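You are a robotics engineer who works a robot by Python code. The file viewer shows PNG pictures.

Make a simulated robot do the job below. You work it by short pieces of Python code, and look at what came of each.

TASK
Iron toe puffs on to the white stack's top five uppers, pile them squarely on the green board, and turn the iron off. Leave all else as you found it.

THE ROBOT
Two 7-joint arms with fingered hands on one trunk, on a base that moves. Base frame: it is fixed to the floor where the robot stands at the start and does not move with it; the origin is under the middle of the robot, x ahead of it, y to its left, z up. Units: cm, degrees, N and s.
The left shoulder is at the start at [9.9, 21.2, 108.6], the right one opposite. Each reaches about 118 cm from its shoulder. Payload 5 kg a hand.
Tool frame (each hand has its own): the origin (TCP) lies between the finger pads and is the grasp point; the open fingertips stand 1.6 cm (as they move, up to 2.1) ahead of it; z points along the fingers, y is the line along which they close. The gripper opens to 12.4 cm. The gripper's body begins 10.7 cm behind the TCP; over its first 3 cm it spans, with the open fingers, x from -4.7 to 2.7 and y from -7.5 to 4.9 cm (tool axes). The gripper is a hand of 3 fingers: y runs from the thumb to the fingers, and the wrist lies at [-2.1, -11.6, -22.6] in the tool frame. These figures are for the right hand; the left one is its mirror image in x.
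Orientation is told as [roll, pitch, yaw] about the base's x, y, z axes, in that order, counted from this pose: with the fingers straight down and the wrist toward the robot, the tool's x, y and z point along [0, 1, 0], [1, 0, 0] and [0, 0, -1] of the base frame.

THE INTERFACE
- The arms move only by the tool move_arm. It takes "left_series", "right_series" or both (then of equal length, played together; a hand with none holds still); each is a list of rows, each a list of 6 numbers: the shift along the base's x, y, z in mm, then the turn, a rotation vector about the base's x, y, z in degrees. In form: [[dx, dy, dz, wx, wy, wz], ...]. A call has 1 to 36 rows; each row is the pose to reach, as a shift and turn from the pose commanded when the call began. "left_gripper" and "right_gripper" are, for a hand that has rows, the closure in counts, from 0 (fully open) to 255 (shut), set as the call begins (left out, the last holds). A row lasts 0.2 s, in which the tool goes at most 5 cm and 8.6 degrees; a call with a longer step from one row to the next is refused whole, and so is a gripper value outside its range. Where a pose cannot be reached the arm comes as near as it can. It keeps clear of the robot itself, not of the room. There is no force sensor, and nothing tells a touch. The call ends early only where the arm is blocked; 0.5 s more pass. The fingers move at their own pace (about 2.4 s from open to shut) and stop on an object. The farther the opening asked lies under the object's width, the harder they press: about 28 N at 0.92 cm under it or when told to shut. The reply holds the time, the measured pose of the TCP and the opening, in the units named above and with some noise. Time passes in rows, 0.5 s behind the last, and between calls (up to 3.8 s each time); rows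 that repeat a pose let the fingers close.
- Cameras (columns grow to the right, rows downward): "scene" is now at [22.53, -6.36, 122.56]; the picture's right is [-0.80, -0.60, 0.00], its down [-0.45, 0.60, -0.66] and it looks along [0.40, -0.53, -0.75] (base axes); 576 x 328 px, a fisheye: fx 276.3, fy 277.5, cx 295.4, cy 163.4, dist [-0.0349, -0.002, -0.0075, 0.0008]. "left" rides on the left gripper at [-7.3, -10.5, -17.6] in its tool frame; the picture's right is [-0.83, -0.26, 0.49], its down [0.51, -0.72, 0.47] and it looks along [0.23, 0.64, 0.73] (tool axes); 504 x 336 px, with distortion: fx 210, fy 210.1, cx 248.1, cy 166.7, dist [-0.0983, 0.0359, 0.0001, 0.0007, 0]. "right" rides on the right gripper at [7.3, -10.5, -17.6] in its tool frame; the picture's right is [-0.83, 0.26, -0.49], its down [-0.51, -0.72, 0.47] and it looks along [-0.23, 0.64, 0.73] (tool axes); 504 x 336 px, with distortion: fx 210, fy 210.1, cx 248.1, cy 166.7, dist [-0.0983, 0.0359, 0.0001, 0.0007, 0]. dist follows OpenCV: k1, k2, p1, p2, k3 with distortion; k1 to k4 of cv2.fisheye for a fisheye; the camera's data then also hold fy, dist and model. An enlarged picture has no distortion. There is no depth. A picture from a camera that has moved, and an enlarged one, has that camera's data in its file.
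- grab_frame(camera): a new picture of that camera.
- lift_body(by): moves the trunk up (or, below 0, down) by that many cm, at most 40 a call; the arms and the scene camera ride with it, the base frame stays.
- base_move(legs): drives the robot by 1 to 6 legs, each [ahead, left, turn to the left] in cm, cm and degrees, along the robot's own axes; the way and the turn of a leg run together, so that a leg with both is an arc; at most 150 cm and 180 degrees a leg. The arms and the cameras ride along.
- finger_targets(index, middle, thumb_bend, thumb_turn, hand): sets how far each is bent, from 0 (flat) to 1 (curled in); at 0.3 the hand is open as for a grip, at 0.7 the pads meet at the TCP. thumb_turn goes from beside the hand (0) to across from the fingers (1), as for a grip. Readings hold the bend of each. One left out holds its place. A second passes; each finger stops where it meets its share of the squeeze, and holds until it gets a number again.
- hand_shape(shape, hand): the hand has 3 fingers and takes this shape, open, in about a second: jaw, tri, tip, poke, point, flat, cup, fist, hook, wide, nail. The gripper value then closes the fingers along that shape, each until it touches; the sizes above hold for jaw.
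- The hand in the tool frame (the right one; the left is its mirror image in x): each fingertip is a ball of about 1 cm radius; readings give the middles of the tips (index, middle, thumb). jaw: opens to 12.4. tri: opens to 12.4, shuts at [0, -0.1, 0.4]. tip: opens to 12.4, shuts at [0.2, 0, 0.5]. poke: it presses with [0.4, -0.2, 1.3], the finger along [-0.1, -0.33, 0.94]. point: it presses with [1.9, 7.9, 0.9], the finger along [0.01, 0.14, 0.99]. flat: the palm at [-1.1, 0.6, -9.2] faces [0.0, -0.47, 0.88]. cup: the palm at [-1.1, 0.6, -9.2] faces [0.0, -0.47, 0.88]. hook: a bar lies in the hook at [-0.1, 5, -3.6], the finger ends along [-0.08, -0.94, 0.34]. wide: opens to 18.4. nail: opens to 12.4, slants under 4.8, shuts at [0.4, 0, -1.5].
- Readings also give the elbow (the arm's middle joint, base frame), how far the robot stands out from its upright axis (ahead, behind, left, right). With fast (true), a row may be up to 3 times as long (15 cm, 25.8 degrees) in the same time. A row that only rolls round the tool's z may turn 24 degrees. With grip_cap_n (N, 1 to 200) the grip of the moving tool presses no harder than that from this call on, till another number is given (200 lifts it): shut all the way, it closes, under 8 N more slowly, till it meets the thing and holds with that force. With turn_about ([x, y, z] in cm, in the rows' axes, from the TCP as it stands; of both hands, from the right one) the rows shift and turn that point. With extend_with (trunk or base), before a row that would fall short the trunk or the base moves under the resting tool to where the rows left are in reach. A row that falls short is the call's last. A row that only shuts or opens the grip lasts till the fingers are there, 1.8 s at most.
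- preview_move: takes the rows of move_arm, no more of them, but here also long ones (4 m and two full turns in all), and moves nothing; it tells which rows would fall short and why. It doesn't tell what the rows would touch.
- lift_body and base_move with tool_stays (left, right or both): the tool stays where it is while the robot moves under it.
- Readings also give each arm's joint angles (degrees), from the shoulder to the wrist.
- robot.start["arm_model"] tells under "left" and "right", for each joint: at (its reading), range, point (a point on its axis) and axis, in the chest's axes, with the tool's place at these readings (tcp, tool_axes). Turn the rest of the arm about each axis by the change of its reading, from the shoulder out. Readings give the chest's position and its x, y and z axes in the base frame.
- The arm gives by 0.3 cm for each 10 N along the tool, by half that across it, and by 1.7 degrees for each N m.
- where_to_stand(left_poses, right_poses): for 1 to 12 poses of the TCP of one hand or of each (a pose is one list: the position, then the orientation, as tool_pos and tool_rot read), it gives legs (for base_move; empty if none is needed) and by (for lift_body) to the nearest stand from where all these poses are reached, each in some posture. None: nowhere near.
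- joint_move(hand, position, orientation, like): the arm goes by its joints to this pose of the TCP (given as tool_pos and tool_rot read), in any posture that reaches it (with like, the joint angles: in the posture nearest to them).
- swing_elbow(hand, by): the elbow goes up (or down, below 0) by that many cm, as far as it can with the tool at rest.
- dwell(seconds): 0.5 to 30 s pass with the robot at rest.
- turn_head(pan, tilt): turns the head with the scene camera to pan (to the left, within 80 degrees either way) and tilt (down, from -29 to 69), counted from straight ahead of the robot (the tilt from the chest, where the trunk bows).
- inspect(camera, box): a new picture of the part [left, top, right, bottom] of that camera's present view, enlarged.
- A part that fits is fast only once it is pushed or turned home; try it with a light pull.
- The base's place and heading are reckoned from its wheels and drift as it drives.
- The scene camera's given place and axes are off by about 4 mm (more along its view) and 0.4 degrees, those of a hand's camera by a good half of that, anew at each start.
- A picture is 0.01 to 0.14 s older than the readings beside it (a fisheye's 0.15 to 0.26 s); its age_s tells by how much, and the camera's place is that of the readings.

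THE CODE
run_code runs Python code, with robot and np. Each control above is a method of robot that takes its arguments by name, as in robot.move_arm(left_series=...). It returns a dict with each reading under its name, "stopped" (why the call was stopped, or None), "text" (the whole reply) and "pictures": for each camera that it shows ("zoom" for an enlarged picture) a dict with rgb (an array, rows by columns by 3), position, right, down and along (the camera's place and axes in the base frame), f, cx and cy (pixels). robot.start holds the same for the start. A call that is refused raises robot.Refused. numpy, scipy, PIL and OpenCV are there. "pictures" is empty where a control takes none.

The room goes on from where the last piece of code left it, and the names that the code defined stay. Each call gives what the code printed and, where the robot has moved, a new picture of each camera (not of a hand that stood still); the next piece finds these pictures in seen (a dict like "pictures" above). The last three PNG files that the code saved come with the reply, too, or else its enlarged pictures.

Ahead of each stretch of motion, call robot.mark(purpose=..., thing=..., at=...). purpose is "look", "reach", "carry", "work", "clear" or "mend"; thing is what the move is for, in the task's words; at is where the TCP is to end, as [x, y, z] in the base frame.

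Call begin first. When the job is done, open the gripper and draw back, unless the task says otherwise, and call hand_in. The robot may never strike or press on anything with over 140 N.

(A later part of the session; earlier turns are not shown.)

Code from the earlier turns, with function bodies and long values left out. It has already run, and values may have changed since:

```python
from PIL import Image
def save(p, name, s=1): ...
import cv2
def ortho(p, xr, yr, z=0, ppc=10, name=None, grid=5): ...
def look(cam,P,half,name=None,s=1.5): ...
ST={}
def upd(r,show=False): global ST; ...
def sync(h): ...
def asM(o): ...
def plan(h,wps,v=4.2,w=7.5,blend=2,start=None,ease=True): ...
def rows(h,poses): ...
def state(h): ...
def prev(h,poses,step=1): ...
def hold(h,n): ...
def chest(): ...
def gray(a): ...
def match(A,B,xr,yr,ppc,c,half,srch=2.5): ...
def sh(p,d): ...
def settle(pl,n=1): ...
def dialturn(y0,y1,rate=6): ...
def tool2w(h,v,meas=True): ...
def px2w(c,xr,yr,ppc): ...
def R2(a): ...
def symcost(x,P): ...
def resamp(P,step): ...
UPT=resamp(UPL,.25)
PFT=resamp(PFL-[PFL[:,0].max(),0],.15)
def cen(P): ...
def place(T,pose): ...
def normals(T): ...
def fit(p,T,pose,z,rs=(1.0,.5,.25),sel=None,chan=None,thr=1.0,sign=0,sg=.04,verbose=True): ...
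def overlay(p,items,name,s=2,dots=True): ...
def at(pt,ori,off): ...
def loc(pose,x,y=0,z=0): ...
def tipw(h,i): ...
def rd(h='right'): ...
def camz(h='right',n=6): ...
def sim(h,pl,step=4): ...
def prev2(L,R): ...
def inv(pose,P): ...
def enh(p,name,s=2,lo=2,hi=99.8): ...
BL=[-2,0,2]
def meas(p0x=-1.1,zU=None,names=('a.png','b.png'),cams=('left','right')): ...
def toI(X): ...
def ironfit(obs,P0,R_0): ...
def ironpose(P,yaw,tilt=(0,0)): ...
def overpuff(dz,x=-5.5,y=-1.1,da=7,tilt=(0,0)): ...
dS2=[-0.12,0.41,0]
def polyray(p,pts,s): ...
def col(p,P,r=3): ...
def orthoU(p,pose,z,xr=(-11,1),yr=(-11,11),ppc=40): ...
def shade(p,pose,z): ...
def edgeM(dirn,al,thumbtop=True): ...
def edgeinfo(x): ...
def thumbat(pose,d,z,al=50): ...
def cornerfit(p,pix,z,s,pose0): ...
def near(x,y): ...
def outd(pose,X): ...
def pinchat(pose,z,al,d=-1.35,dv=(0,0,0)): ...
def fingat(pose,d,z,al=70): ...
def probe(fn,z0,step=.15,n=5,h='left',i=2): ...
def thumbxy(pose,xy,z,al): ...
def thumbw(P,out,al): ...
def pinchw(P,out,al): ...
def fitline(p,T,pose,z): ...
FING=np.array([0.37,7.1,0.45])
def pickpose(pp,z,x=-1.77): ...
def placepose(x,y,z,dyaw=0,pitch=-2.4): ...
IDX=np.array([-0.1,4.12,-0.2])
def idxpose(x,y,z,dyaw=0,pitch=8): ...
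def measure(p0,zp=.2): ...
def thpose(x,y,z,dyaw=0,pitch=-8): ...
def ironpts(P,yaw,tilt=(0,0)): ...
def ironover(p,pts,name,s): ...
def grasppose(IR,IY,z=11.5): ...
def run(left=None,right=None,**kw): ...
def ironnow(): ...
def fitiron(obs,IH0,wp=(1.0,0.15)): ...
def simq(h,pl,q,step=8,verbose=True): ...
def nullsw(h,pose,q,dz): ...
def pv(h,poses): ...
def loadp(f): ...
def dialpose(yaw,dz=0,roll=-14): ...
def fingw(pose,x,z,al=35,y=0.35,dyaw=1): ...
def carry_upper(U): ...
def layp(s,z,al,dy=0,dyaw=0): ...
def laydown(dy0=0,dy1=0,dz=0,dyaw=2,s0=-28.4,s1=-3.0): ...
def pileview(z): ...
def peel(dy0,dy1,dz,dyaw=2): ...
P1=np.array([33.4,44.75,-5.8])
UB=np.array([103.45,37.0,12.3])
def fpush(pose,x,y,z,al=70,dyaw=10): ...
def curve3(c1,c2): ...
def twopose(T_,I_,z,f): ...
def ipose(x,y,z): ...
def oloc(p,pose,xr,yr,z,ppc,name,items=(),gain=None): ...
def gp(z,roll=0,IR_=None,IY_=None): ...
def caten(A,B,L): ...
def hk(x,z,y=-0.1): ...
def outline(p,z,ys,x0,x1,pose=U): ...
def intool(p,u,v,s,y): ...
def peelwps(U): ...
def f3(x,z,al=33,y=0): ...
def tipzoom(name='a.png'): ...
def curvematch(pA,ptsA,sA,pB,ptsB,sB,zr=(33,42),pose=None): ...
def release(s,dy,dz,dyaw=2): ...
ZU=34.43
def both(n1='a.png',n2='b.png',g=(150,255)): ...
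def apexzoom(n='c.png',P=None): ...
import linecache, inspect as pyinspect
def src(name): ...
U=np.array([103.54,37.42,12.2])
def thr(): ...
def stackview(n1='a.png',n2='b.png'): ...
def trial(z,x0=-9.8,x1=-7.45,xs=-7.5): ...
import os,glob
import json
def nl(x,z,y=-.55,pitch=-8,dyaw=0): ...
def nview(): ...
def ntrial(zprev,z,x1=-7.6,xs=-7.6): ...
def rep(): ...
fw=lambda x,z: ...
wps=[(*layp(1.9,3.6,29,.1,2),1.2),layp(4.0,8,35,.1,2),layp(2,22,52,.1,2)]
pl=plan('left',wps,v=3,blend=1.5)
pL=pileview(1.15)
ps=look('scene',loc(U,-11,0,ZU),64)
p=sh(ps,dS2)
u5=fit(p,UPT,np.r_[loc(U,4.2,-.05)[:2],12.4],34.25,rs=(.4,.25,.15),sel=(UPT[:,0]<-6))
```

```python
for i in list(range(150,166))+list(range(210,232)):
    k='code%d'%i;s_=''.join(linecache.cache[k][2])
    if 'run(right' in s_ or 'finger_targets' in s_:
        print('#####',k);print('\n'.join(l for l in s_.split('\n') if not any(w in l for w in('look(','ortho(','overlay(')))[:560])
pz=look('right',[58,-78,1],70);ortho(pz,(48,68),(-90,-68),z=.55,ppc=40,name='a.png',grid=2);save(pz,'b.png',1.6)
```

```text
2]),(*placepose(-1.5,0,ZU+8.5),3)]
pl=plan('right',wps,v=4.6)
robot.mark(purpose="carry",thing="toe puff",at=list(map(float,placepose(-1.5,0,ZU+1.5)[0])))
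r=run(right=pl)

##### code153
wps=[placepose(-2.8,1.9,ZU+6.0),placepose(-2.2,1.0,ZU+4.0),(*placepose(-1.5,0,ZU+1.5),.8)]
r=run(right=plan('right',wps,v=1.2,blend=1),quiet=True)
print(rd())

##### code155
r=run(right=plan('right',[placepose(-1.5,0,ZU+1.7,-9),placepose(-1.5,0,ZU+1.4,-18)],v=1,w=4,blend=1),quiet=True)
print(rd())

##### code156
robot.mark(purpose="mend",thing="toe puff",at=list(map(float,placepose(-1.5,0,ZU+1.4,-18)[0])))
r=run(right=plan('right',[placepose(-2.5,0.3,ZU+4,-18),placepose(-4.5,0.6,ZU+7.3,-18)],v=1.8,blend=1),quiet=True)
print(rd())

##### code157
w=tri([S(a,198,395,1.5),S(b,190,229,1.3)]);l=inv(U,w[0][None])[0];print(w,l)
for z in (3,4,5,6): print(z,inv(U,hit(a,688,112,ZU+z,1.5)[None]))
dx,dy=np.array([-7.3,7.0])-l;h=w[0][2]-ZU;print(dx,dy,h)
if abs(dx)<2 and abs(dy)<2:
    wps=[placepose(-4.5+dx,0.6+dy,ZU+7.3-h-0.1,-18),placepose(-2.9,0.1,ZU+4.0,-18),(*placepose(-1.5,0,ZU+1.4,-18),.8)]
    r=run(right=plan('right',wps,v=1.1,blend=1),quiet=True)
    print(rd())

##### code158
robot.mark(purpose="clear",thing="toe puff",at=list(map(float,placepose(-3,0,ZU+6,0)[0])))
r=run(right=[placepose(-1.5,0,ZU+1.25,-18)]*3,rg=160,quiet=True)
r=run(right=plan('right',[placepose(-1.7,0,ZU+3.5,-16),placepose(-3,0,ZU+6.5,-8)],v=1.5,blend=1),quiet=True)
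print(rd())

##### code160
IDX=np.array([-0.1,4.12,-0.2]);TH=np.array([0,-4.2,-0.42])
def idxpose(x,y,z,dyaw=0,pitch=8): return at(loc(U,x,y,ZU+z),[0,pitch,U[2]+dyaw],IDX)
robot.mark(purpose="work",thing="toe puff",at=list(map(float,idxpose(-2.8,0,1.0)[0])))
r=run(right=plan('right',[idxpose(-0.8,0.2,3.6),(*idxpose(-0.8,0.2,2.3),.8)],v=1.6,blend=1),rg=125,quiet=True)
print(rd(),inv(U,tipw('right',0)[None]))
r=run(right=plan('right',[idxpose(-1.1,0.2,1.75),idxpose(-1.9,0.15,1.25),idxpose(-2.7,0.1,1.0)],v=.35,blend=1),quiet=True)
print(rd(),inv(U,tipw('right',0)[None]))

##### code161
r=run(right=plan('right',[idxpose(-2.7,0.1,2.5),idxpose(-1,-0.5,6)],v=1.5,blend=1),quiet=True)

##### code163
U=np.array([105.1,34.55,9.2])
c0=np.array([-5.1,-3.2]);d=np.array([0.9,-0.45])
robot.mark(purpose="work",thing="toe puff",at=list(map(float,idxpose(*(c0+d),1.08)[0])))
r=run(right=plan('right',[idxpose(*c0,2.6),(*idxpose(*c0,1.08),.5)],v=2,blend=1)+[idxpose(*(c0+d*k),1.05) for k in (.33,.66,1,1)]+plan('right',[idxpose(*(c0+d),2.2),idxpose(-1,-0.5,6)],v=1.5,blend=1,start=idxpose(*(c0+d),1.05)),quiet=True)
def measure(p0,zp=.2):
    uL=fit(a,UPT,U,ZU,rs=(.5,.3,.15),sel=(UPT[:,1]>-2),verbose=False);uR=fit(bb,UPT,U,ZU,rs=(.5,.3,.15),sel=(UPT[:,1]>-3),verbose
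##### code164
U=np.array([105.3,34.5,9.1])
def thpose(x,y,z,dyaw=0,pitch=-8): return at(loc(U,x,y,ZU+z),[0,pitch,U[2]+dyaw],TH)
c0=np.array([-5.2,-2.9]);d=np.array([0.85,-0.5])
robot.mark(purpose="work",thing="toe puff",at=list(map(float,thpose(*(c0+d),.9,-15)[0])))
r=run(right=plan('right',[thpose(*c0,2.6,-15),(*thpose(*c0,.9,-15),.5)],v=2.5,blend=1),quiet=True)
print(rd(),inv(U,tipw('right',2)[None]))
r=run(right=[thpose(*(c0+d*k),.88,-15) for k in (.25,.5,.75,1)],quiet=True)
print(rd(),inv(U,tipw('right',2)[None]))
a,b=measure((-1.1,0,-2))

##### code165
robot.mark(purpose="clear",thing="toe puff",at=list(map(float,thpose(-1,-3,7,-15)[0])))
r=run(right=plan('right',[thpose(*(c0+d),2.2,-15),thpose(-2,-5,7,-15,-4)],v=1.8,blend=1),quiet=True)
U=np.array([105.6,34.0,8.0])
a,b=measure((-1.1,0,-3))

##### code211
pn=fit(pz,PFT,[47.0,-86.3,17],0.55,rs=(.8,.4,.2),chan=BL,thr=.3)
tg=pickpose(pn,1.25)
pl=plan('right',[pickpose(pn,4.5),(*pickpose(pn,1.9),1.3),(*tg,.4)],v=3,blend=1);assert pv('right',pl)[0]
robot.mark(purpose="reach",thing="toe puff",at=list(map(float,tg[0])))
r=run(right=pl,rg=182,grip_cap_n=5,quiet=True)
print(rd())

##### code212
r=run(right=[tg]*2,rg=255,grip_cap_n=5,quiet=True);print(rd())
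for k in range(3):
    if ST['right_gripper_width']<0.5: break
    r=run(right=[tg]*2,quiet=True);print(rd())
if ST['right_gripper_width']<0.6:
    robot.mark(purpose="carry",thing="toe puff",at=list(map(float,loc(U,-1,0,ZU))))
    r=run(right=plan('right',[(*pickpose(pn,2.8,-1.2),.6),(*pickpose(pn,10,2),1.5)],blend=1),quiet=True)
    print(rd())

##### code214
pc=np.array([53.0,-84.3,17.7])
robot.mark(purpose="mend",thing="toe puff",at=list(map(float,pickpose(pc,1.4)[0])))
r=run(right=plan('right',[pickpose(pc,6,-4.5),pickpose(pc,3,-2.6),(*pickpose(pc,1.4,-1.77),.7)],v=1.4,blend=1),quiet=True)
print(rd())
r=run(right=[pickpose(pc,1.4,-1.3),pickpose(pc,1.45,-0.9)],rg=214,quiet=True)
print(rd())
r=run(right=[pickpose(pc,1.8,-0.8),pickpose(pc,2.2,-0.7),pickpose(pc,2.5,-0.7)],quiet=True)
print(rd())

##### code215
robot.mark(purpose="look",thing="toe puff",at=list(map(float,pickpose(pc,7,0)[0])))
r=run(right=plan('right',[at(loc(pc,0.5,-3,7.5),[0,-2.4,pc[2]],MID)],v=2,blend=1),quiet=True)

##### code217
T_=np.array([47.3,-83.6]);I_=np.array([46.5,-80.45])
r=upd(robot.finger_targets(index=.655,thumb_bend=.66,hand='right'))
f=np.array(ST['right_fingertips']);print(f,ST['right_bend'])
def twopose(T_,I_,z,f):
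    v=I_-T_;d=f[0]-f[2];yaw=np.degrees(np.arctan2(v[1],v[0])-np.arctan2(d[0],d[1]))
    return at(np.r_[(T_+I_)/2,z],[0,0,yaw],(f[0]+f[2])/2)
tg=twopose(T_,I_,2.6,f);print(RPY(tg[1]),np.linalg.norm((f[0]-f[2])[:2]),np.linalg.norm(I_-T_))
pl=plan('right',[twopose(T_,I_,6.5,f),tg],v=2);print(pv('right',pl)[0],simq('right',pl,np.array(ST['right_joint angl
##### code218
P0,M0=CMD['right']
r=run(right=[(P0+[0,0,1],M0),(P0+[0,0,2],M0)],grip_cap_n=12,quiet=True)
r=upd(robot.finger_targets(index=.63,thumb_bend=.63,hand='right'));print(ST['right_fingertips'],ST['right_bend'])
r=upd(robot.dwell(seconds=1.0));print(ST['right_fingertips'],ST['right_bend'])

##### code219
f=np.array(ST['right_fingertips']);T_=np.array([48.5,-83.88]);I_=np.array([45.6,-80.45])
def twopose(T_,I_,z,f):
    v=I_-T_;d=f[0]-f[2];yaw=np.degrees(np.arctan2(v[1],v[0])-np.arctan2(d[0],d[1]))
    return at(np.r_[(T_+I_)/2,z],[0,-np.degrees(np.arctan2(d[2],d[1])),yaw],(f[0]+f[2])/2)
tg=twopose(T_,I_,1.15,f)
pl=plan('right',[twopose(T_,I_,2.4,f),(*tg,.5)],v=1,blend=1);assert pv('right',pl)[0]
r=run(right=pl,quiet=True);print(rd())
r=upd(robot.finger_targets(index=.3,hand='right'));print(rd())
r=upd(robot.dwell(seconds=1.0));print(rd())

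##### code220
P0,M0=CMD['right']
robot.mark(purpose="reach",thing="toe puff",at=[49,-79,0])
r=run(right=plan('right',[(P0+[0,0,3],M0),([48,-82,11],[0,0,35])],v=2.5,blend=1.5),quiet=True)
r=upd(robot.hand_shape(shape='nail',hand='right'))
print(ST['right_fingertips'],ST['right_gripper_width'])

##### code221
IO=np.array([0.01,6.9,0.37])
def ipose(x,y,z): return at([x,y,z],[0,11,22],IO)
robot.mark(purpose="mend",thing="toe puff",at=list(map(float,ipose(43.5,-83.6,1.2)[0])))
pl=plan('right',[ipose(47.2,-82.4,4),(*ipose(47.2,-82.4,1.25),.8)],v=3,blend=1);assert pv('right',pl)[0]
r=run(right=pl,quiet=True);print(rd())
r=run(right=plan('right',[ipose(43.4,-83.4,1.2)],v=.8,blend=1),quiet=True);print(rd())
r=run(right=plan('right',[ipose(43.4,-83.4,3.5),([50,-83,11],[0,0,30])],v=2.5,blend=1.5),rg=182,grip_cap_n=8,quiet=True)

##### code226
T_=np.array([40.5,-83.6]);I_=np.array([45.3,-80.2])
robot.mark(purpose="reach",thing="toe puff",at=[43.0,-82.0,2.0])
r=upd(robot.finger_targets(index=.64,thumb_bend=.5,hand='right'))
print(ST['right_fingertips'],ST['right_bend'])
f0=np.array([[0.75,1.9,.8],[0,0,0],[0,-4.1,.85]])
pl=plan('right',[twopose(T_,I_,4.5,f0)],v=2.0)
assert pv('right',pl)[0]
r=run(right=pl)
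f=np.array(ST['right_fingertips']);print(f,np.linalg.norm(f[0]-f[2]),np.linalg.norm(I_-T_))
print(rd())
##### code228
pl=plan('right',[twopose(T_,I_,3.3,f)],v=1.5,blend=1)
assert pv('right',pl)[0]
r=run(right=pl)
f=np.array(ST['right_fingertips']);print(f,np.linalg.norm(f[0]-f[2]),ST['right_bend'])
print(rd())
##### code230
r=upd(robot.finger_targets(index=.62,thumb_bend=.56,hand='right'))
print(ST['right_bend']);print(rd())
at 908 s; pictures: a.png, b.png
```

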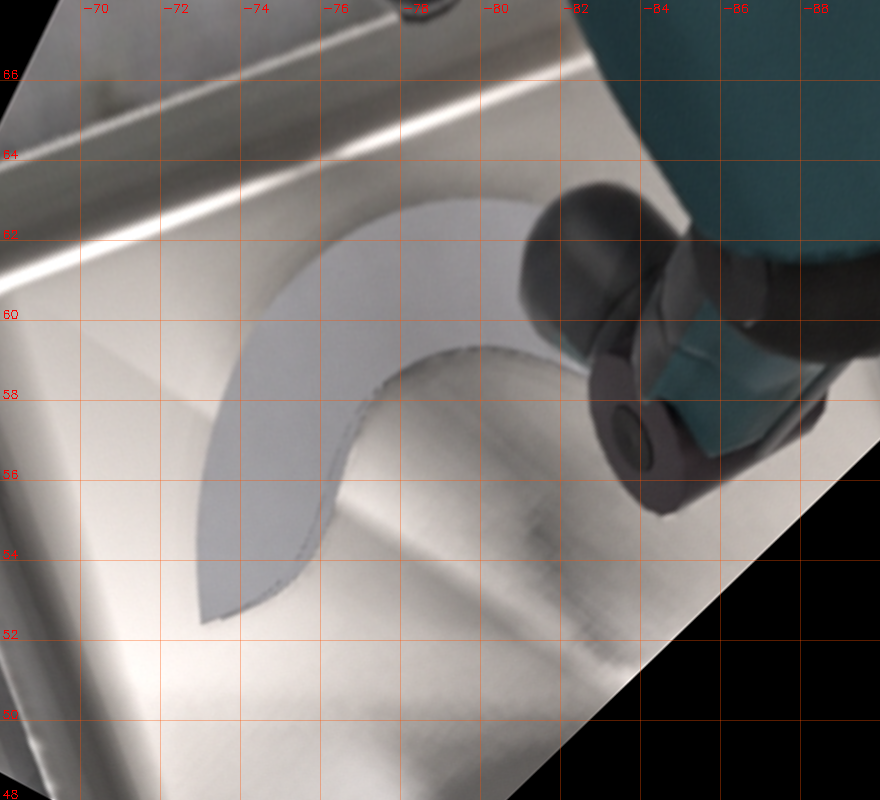

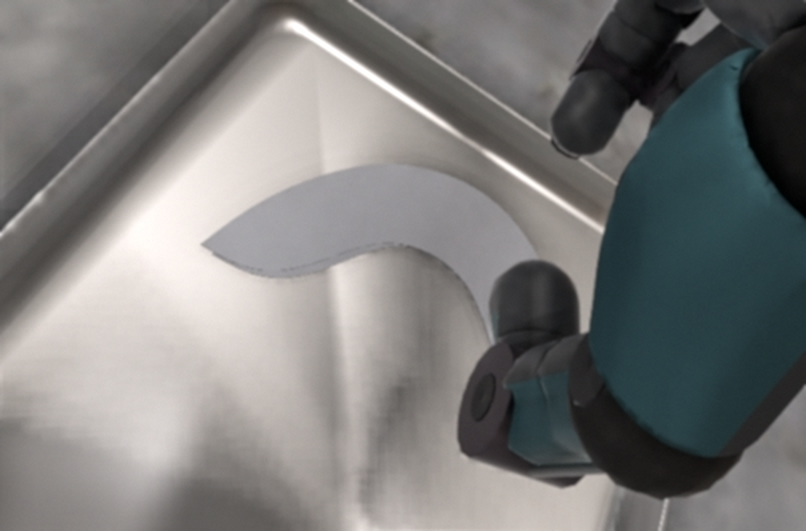

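```python
fs=sorted(glob.glob('pics/*_right.json'),key=lambda f:int(os.path.basename(f).split('_')[0]))
sel=[];last=None
for f in fs:
    d=json.load(open(f));P_=np.array(d['position']);n=int(os.path.basename(f).split('_')[0])
    if P_[1]<-60 and P_[0]<60 and n<1700:
        if last is None or np.linalg.norm(P_-last)>.8: sel.append(n)
        last=P_
print(sel)
ims=[]
for n in sel:
    p=loadp('pics/%d_right.json'%n);im=ortho(p,(33,68),(-97,-66),z=.55,ppc=7,grid=0).copy();cv2.putText(im,str(n),(3,14),0,.5,(255,0,0),1);ims.append(im)
while len(ims)%6: ims.append(ims[0]*0)
Image.fromarray(np.vstack([np.hstack(ims[i:i+6]) for i in range(0,len(ims),6)])).save('a.png')
```

```text
[127, 142, 148, 152, 156, 161, 197, 200, 405, 610, 637, 643, 651, 936, 996, 1004, 1011, 1014, 1017, 1023, 1029, 1035, 1038, 1047, 1054, 1066, 1072, 1083, 1087, 1092, 1105, 1114, 1119, 1124, 1344, 1562, 1572]
at 908 s; pictures: a.png
```

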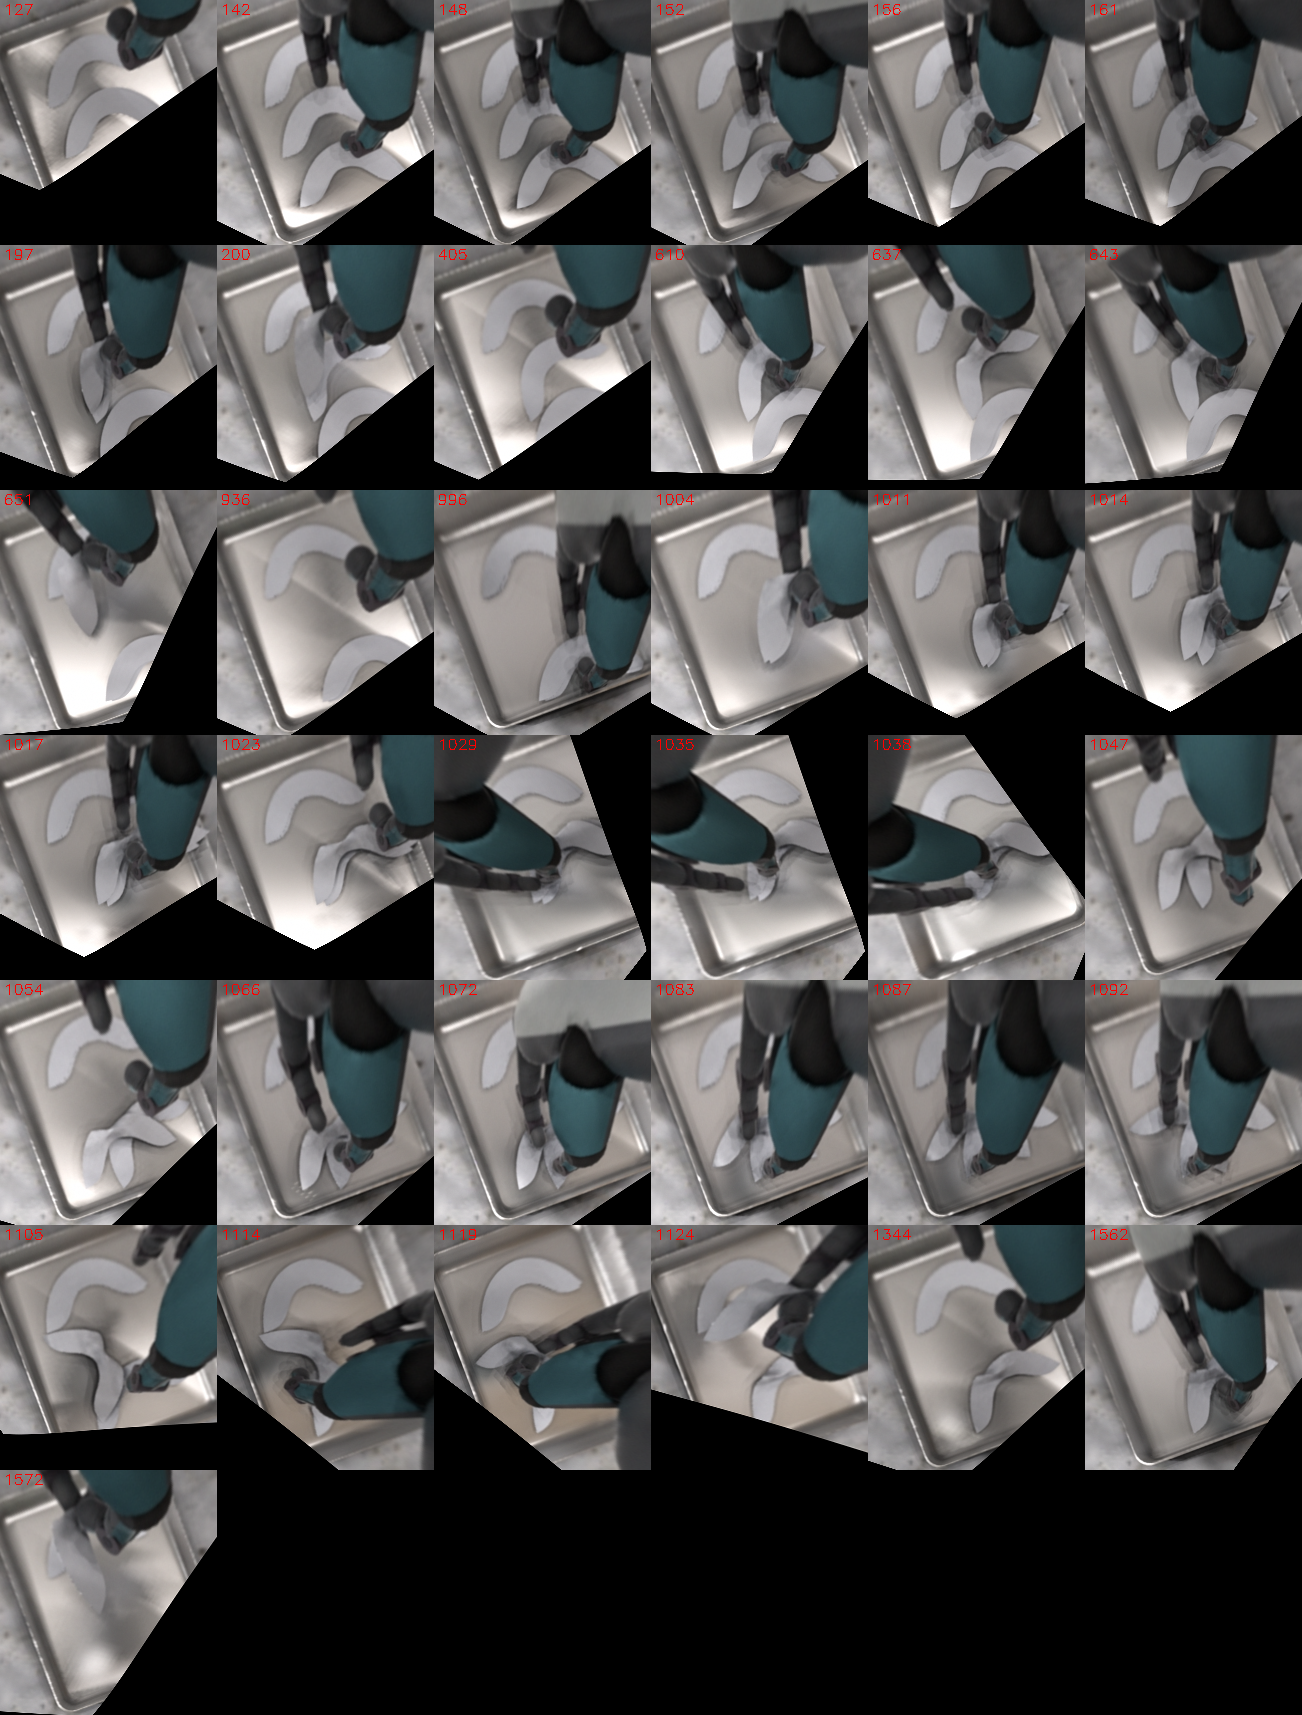

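```python
pz=look('right',[58,-79,1],85)
print(BL)
pf=fit(pz,PFT,[62.5,-77.2,25],0.5,rs=(.8,.4,.2),chan=BL,thr=.3,sel=(PFT[:,1]>-3)&(PFT[:,0]>-7.1))
oloc(pz,pf,(-10,7),(-10,10),.5,42,'a.png',[(PFT,(255,0,0))])
def ipz(pose,x,y,z,pitch=8): return at(loc(pose,x,y,z),[0,pitch,pose[2]],IDX)
R=plan('right',[ipz(pf,-1.7,0,4.5),(*ipz(pf,-1.7,0,2.0),1.0),(*ipz(pf,-1.7,0,1.22),.35),(*ipz(pf,-4.5,0,1.2),.6)],v=1.5,w=4,blend=1)
ok,rr=pv('right',R);print(ok,len(R),rr['text'][:300])
u5=np.array([107.63,38.33,12.77])
wps=[([55,50,42],[0,30,5]),([85,46,52],[0,22,15]),fpush(u5,3.0,0,42,dyaw=5),(*fpush(u5,2.2,0,33.8,dyaw=5),2.2),(*fpush(u5,1.2,0,33.65,dyaw=5),.8),(*fpush(UB,1.15,0.3,33.8,dyaw=5),.6)]
L=plan('left',wps,v=4.5,blend=1.5);print(pv('left',L)[0],len(L));simq('left',L,np.array(ST['left_joint angles']),6)
```

```text
[-2, 0, 2]
fit [ 62.04 -76.7   27.05] n 164 / 164 inl 103 med 0.046
True 15 every row is in reach
right fingertips at the last pose, as now bent (base frame): [[56.6, -78.7, 2.4], [55.1, -81.4, 7.0], [51.7, -81.3, 3.3]]
True 33
   0 [  92.  102. -116.  109.   63.  -23.   -3.] 0.0 [25.94 43.57 89.76]
   6 [101. 109. -92. 117.  85. -46.  -8.] 0.0 [22.4  40.85 93.43]
   12 [109.  90. -76. 116.  80. -64.  18.] 0.0 [34.16 47.37 85.52]
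   18 [112.  62. -76. 102.  67. -71.  37.] 0.0 [55.93 48.38 76.1 ]
   24 [106.  58. -79.  98.  61. -64.  40.] 0.01 [57.38 47.2  72.46]
   30 [105.  62. -79. 104.  60. -63.  42.] 0.0 [54.48 47.83 73.22]
   32 [105.  62. -79. 105.  59. -63.  42.] 0.0 [53.89 47.94 73.39]
at 908 s; pictures: scene, a.png
```

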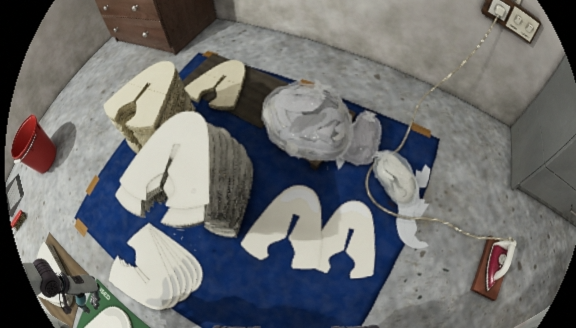

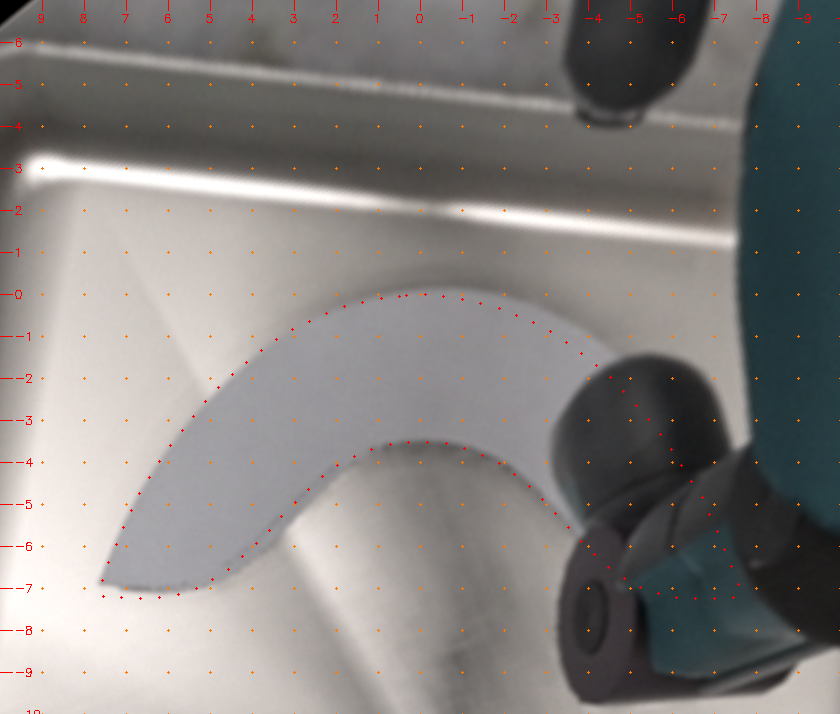

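```python
pf=np.array([62.12,-76.85,26.0])
robot.mark(purpose="mend",thing="white stack's loose uppers",at=list(map(float,wps[-1][0])))
R=plan('right',[ipz(pf,-1.7,0,4.5),(*ipz(pf,-1.7,0,2.0),1.0),(*ipz(pf,-1.7,0,1.22),.35),(*ipz(pf,-4.5,0,1.2),.5),(*ipz(pf,-4.5,0,3.4),.7)],v=1.5,w=4,blend=1)
assert pv('right',R)[0]
r=run(left=L,right=R,lg=0,rg=125,grip_cap_n=8,quiet=True)
print([ (inv(UB,tipw('left',i)[None])[0].round(2),tipw('left',i)[2].round(2)) for i in range(3)]);print(rd())
ps=look('scene',loc(U,-13,0,ZU),62);p=sh(ps,dS2)
oloc(p,UB,(-33,6),(-18,18),34.25,23,'b.png',[(UPT,(255,0,0))],gain=(60,255))
c=look('left',loc(UB,-2,0,34.2),70,'c.png',1.5)
pz=look('right',[56,-80,1],110)
oloc(pz,pf,(-13,5),(-10,10),.5,42,'a.png',[(PFT,(255,0,0))])
```

```text
[(array([ 1.42, -1.34]), np.float64(33.83)), (array([1.45, 1.08]), np.float64(33.78)), (array([-11.88,  -1.67]), np.float64(38.92))]
tcp [54.27, -80.4, 3.45] cmdz 3.78 rot [0.1, 7.8, 25.7] | idx [ 58.01 -78.65   3.1 ] th [ 50.52 -82.04   4.47] | tips [-0.05, 4.14, -0.21] [0.15, -4.19, -0.46] w 6.31
at 915 s; pictures: scene, right, left, b.png, c.png, a.png
```

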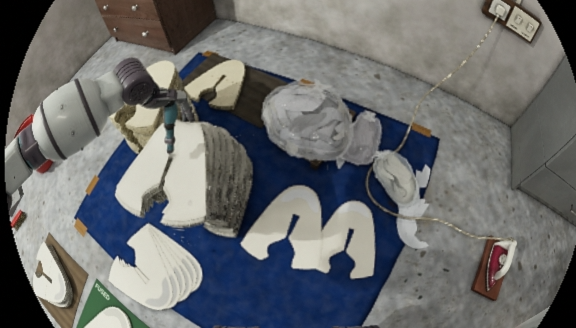

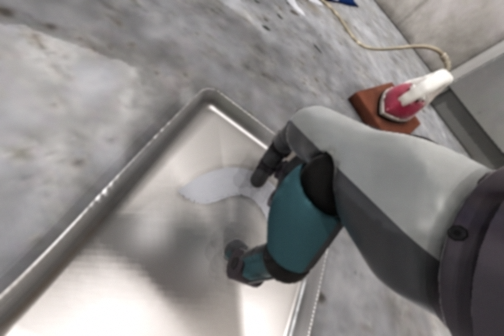

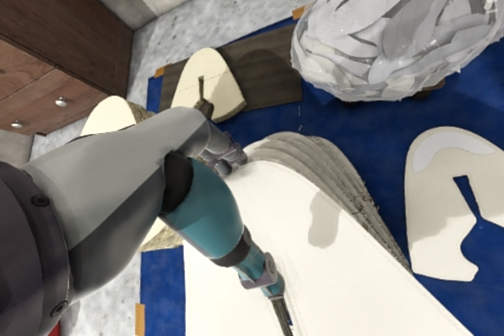

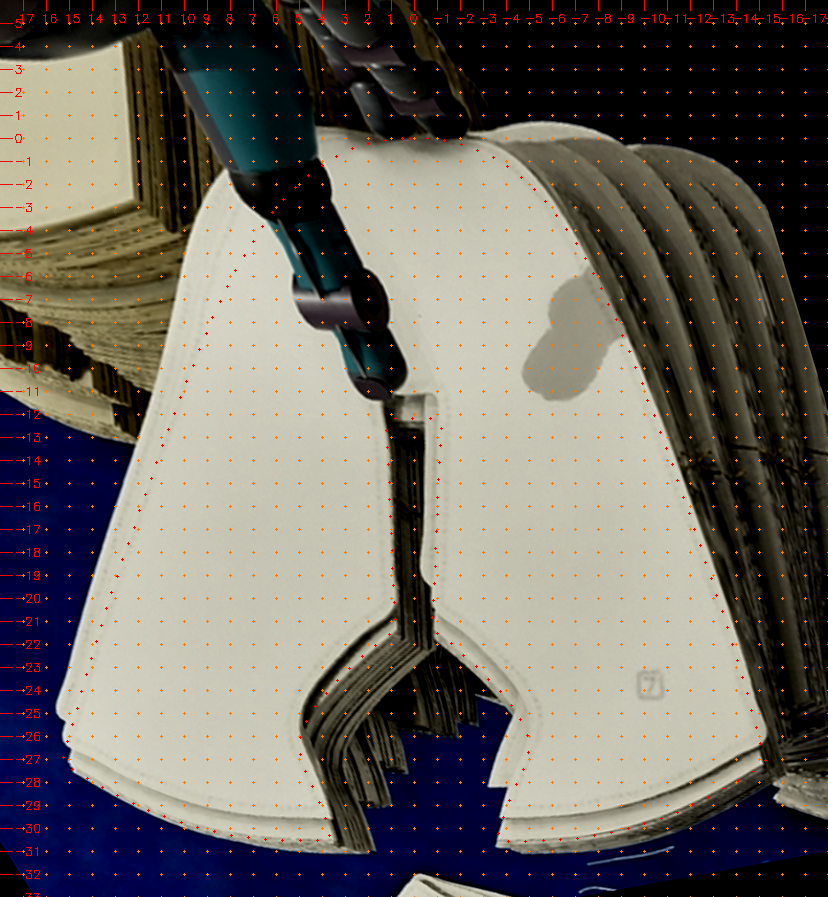

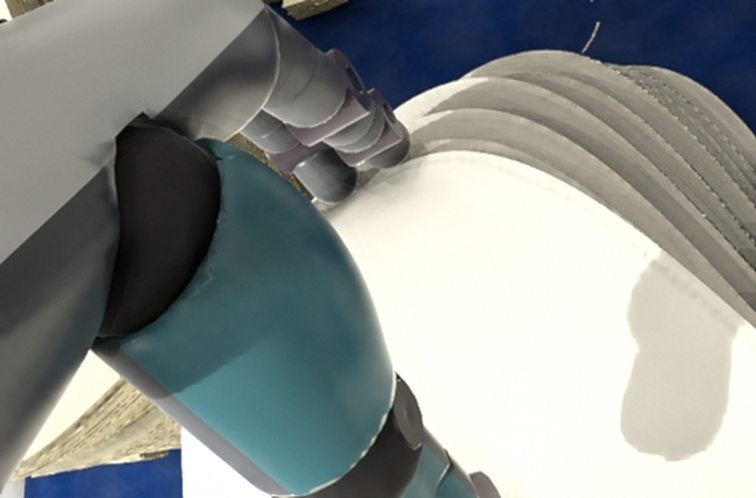

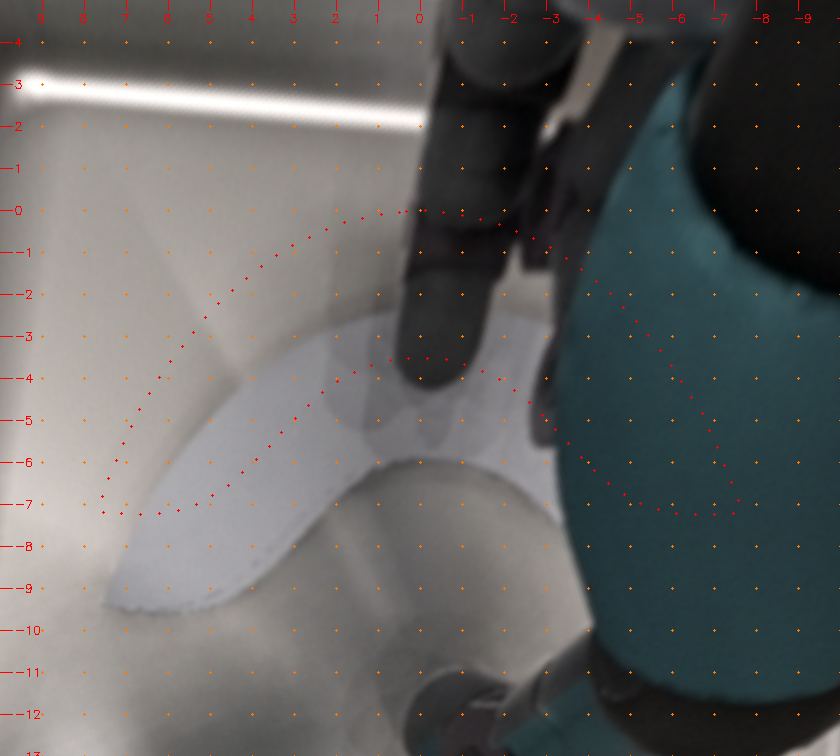

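```python
pf2=np.r_[loc(pf,-2.38,0.0)[:2],26.0]
IXN=np.array([0.36,2.76,-1.53])
def inl(x,z,y=0,pitch=4): return at(loc(pf2,x,y,z),[0,pitch,pf2[2]],IXN)
robot.mark(purpose="work",thing="toe puff",at=list(map(float,inl(-.7,1.5)[0])))
L=plan('left',[(*fpush(UB,4.8,0.3,33.9,dyaw=5),1.0),fpush(UB,5.5,0.3,40,dyaw=5)],v=2,blend=1.5)
R=plan('right',[inl(.6,3.3),(*inl(1.25,2.2),.5),(*inl(1.25,1.52),.3),(*inl(-.7,1.52),.3)],v=.9,w=3,blend=1)
assert pv('right',R)[0] and pv('left',L)[0]
r=run(left=L,right=R,rg=182,grip_cap_n=8,quiet=True);print(rd(),inv(pf2,tipw('right',0)[None]))
ps=look('scene',loc(U,-13,0,ZU),62);p=sh(ps,dS2)
oloc(p,UB,(-33,6),(-18,18),34.25,23,'b.png',[(UPT,(255,0,0))],gain=(60,255))
c=look('left',loc(UB,-1,0,34.2),55,'c.png',1.5)
def tview(n='a.png'):
    pz=look('right',loc(pf2,-4,2.5,.5),85)
    oloc(pz,pf2,(-12,4),(-7,10),.5,48,n,[(PFT,(255,0,0))],gain=(60,230));return pz
pz=tview()
```

```text
tcp [56.9, -79.61, 0.14] cmdz 0.19 rot [0.0, 3.4, 25.7] | idx [ 59.29 -78.     1.41] th [ 54.37 -80.55   1.96] | tips [0.42, 2.77, -1.44] [0.25, -2.79, -1.66] w 3.53 [[-0.67  0.21]]
at 919 s; pictures: scene, right, left, b.png, c.png, a.png
```

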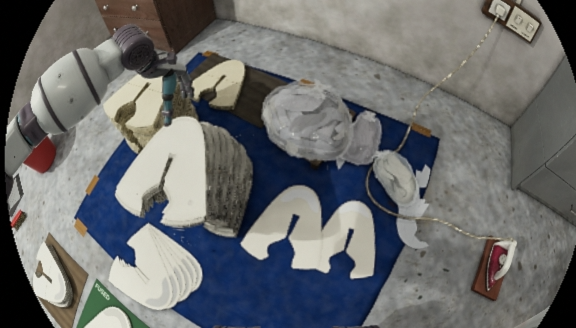

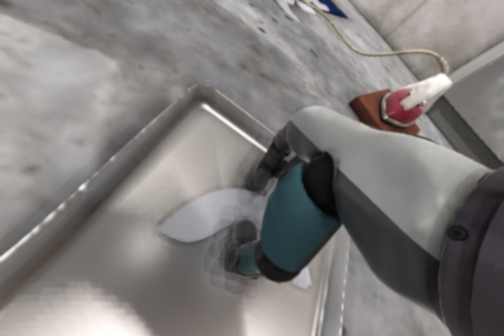

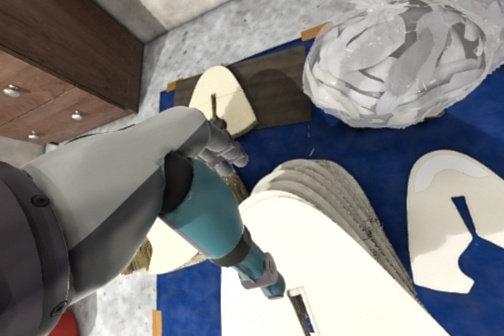

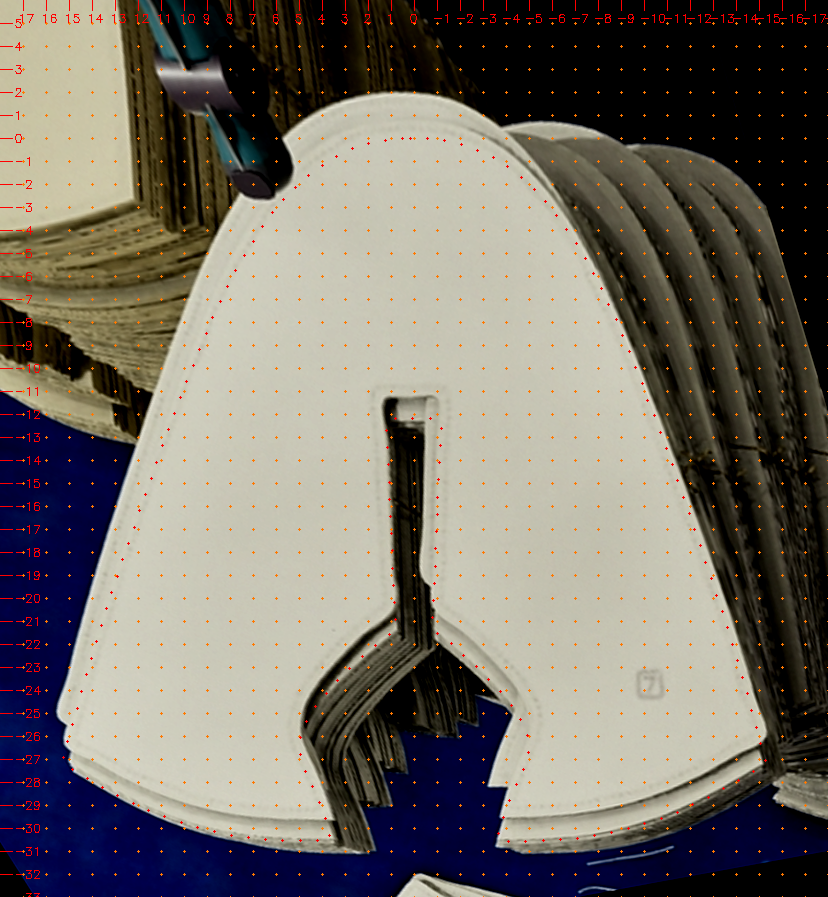

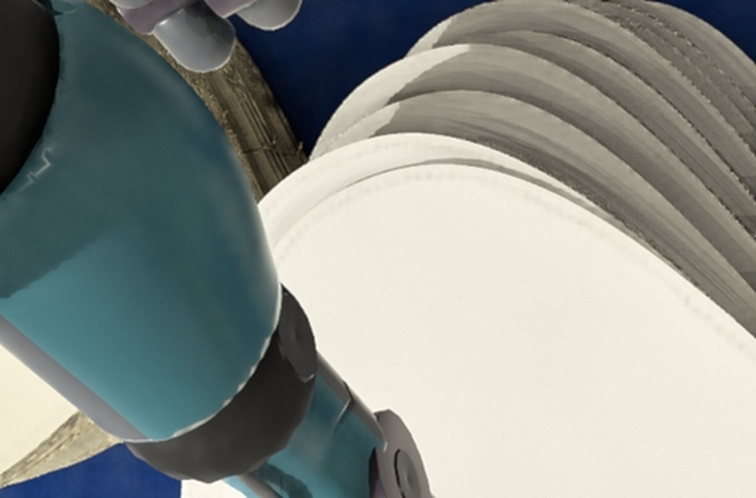

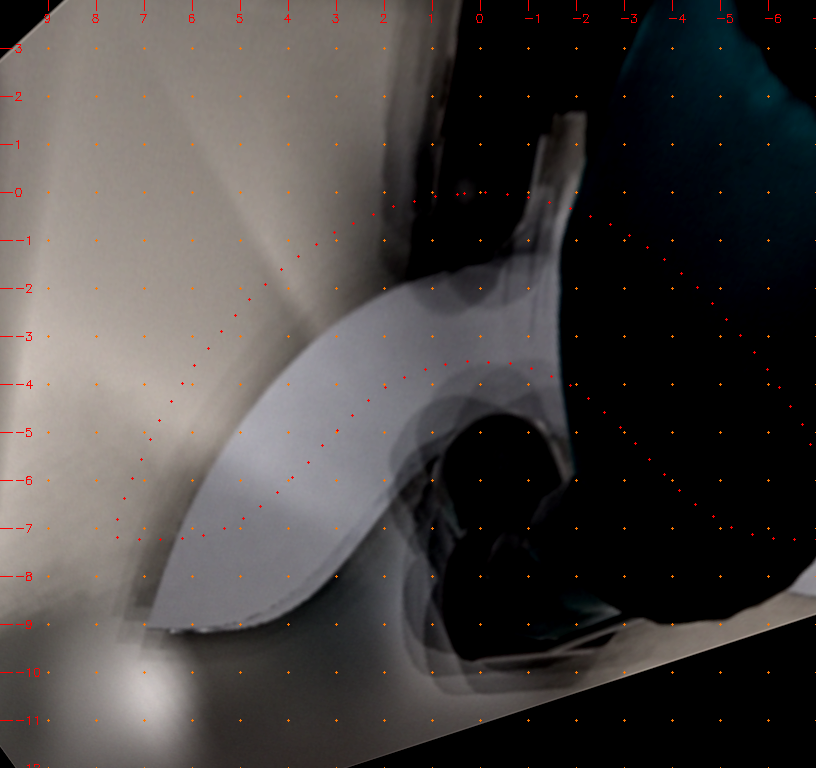

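```python
R=plan('right',[(*inl(-.9,2.55),.25)],v=.3,w=3,blend=1)
L=plan('left',[fpush(UB,3,3,46,dyaw=5),([68,58,50],[0,0,20])],v=4.2,blend=1.5)
assert pv('right',R)[0] and pv('left',L)[0]
r=run(left=L,right=R,quiet=True);print(rd(),inv(pf2,tipw('right',0)[None]))
pz=tview();save(pz,'b.png',1.7)
c=look('right',loc(pf2,-5,3,.8),35);im=np.clip((c['rgb'].astype(float)-50)*255/150,0,255).astype(np.uint8);Image.fromarray(im).resize((int(im.shape[1]*1.7),int(im.shape[0]*1.7)),Image.LANCZOS).save('c.png')
```

```text
tcp [56.53, -79.8, 0.96] cmdz 1.22 rot [0.0, 3.7, 25.7] | idx [ 58.96 -78.14   2.27] th [ 54.01 -80.74   2.8 ] | tips [0.44, 2.82, -1.5] [0.25, -2.79, -1.66] w 3.59 [[-1.02  0.22]]
at 922 s; pictures: scene, right, left, a.png, b.png, c.png
```

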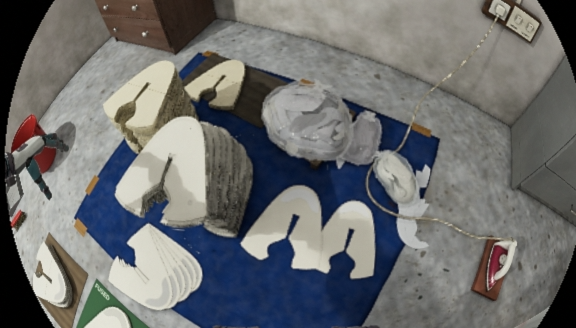

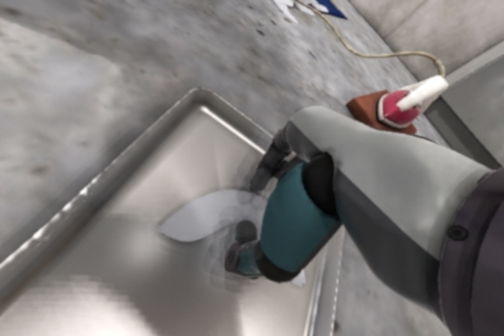

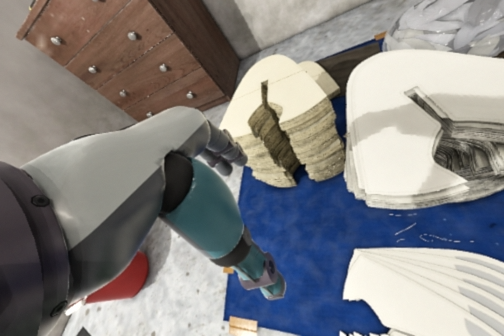

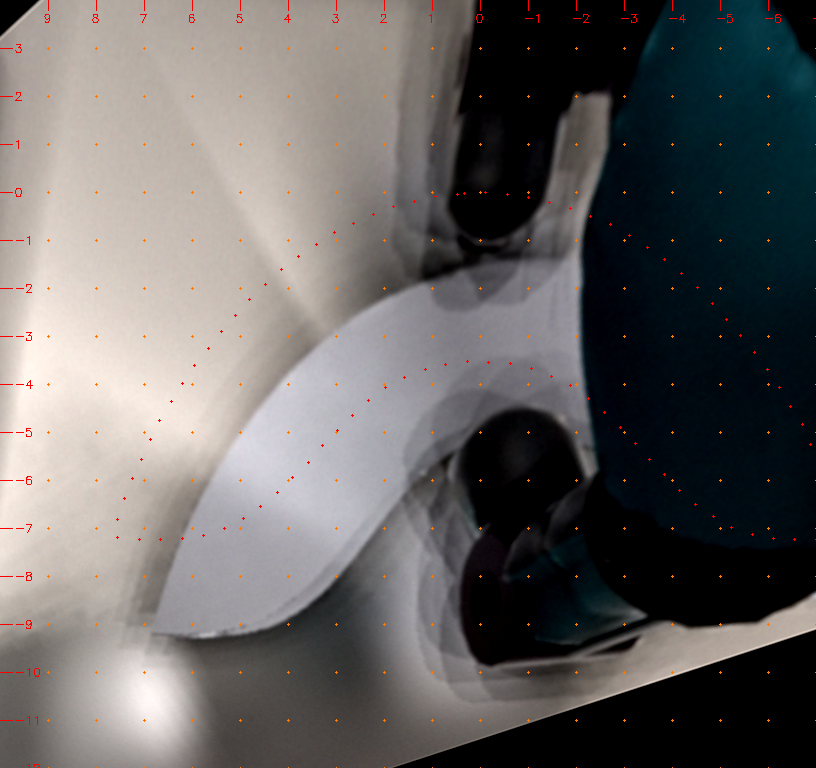

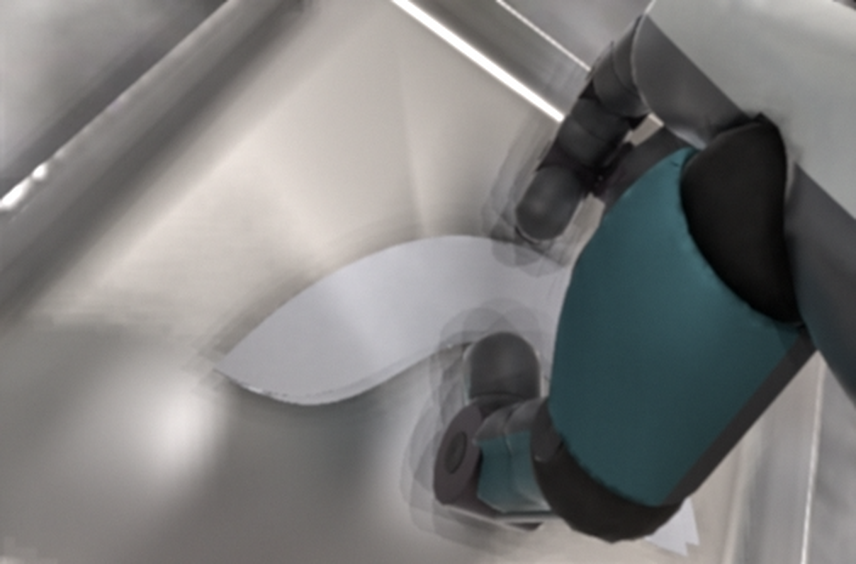

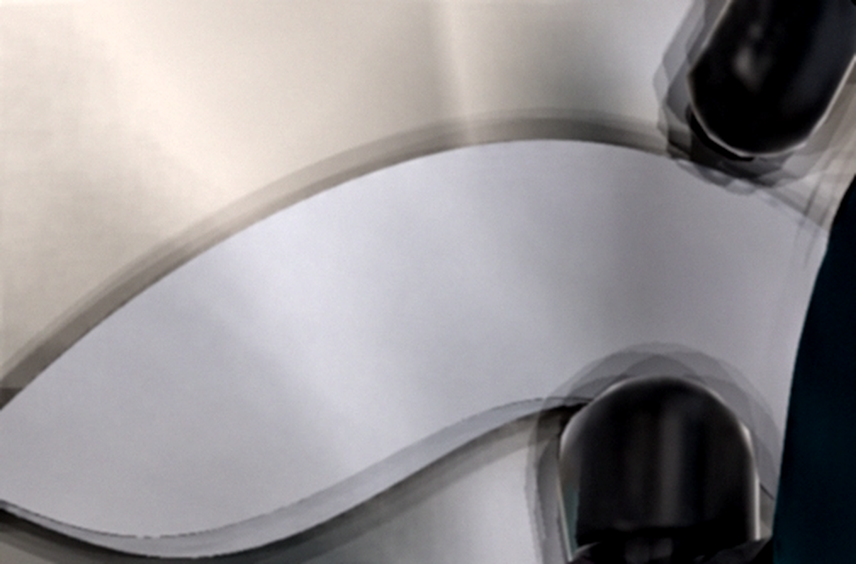

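```python
pf3=fit(pz,PFT,np.r_[loc(pf2,-1.45,0)[:2],22.5],0.5,rs=(.6,.3,.15),chan=BL,thr=.3,sel=(PFT[:,1]>0.5)&(PFT[:,0]>-7.1));print(inv(pf2,pf3[None]))
pf3=np.r_[loc(pf2,-1.43,-0.1)[:2],23.0]
robot.mark(purpose="reach",thing="toe puff",at=list(map(float,pickpose(pf3,1.42)[0])))
R=plan('right',[pickpose(pf3,2.5,-1.85),(*pickpose(pf3,1.43,-1.85),.3)],v=.6,w=3,blend=1);assert pv('right',R)[0]
r=run(right=R,quiet=True);print(rd(),inv(pf3,tipw('right',0)[None]),inv(pf3,tipw('right',2)[None]))
pz=tview();
c=look('right',loc(pf3,-2,0,.8),45);im=np.clip((c['rgb'].astype(float)-30)*255/170,0,255).astype(np.uint8);Image.fromarray(im).resize((int(im.shape[1]*1.7),int(im.shape[0]*1.7)),Image.LANCZOS).save('c.png')
```

```text
fit [ 59.33 -80.79   9.88] n 110 / 113 inl 63 med 0.061
[[-1.85 -2.32]]
tcp [57.23, -79.46, -0.16] cmdz -0.07 rot [-0.1, -2.2, 23.1] | idx [ 59.6  -77.97   1.45] th [ 54.51 -80.35   1.39] | tips [0.44, 2.82, -1.5] [0.25, -2.79, -1.66] w 3.57 [[1.04 0.25]] [[-4.57  0.06]]
at 924 s; pictures: scene, right, a.png, c.png
```

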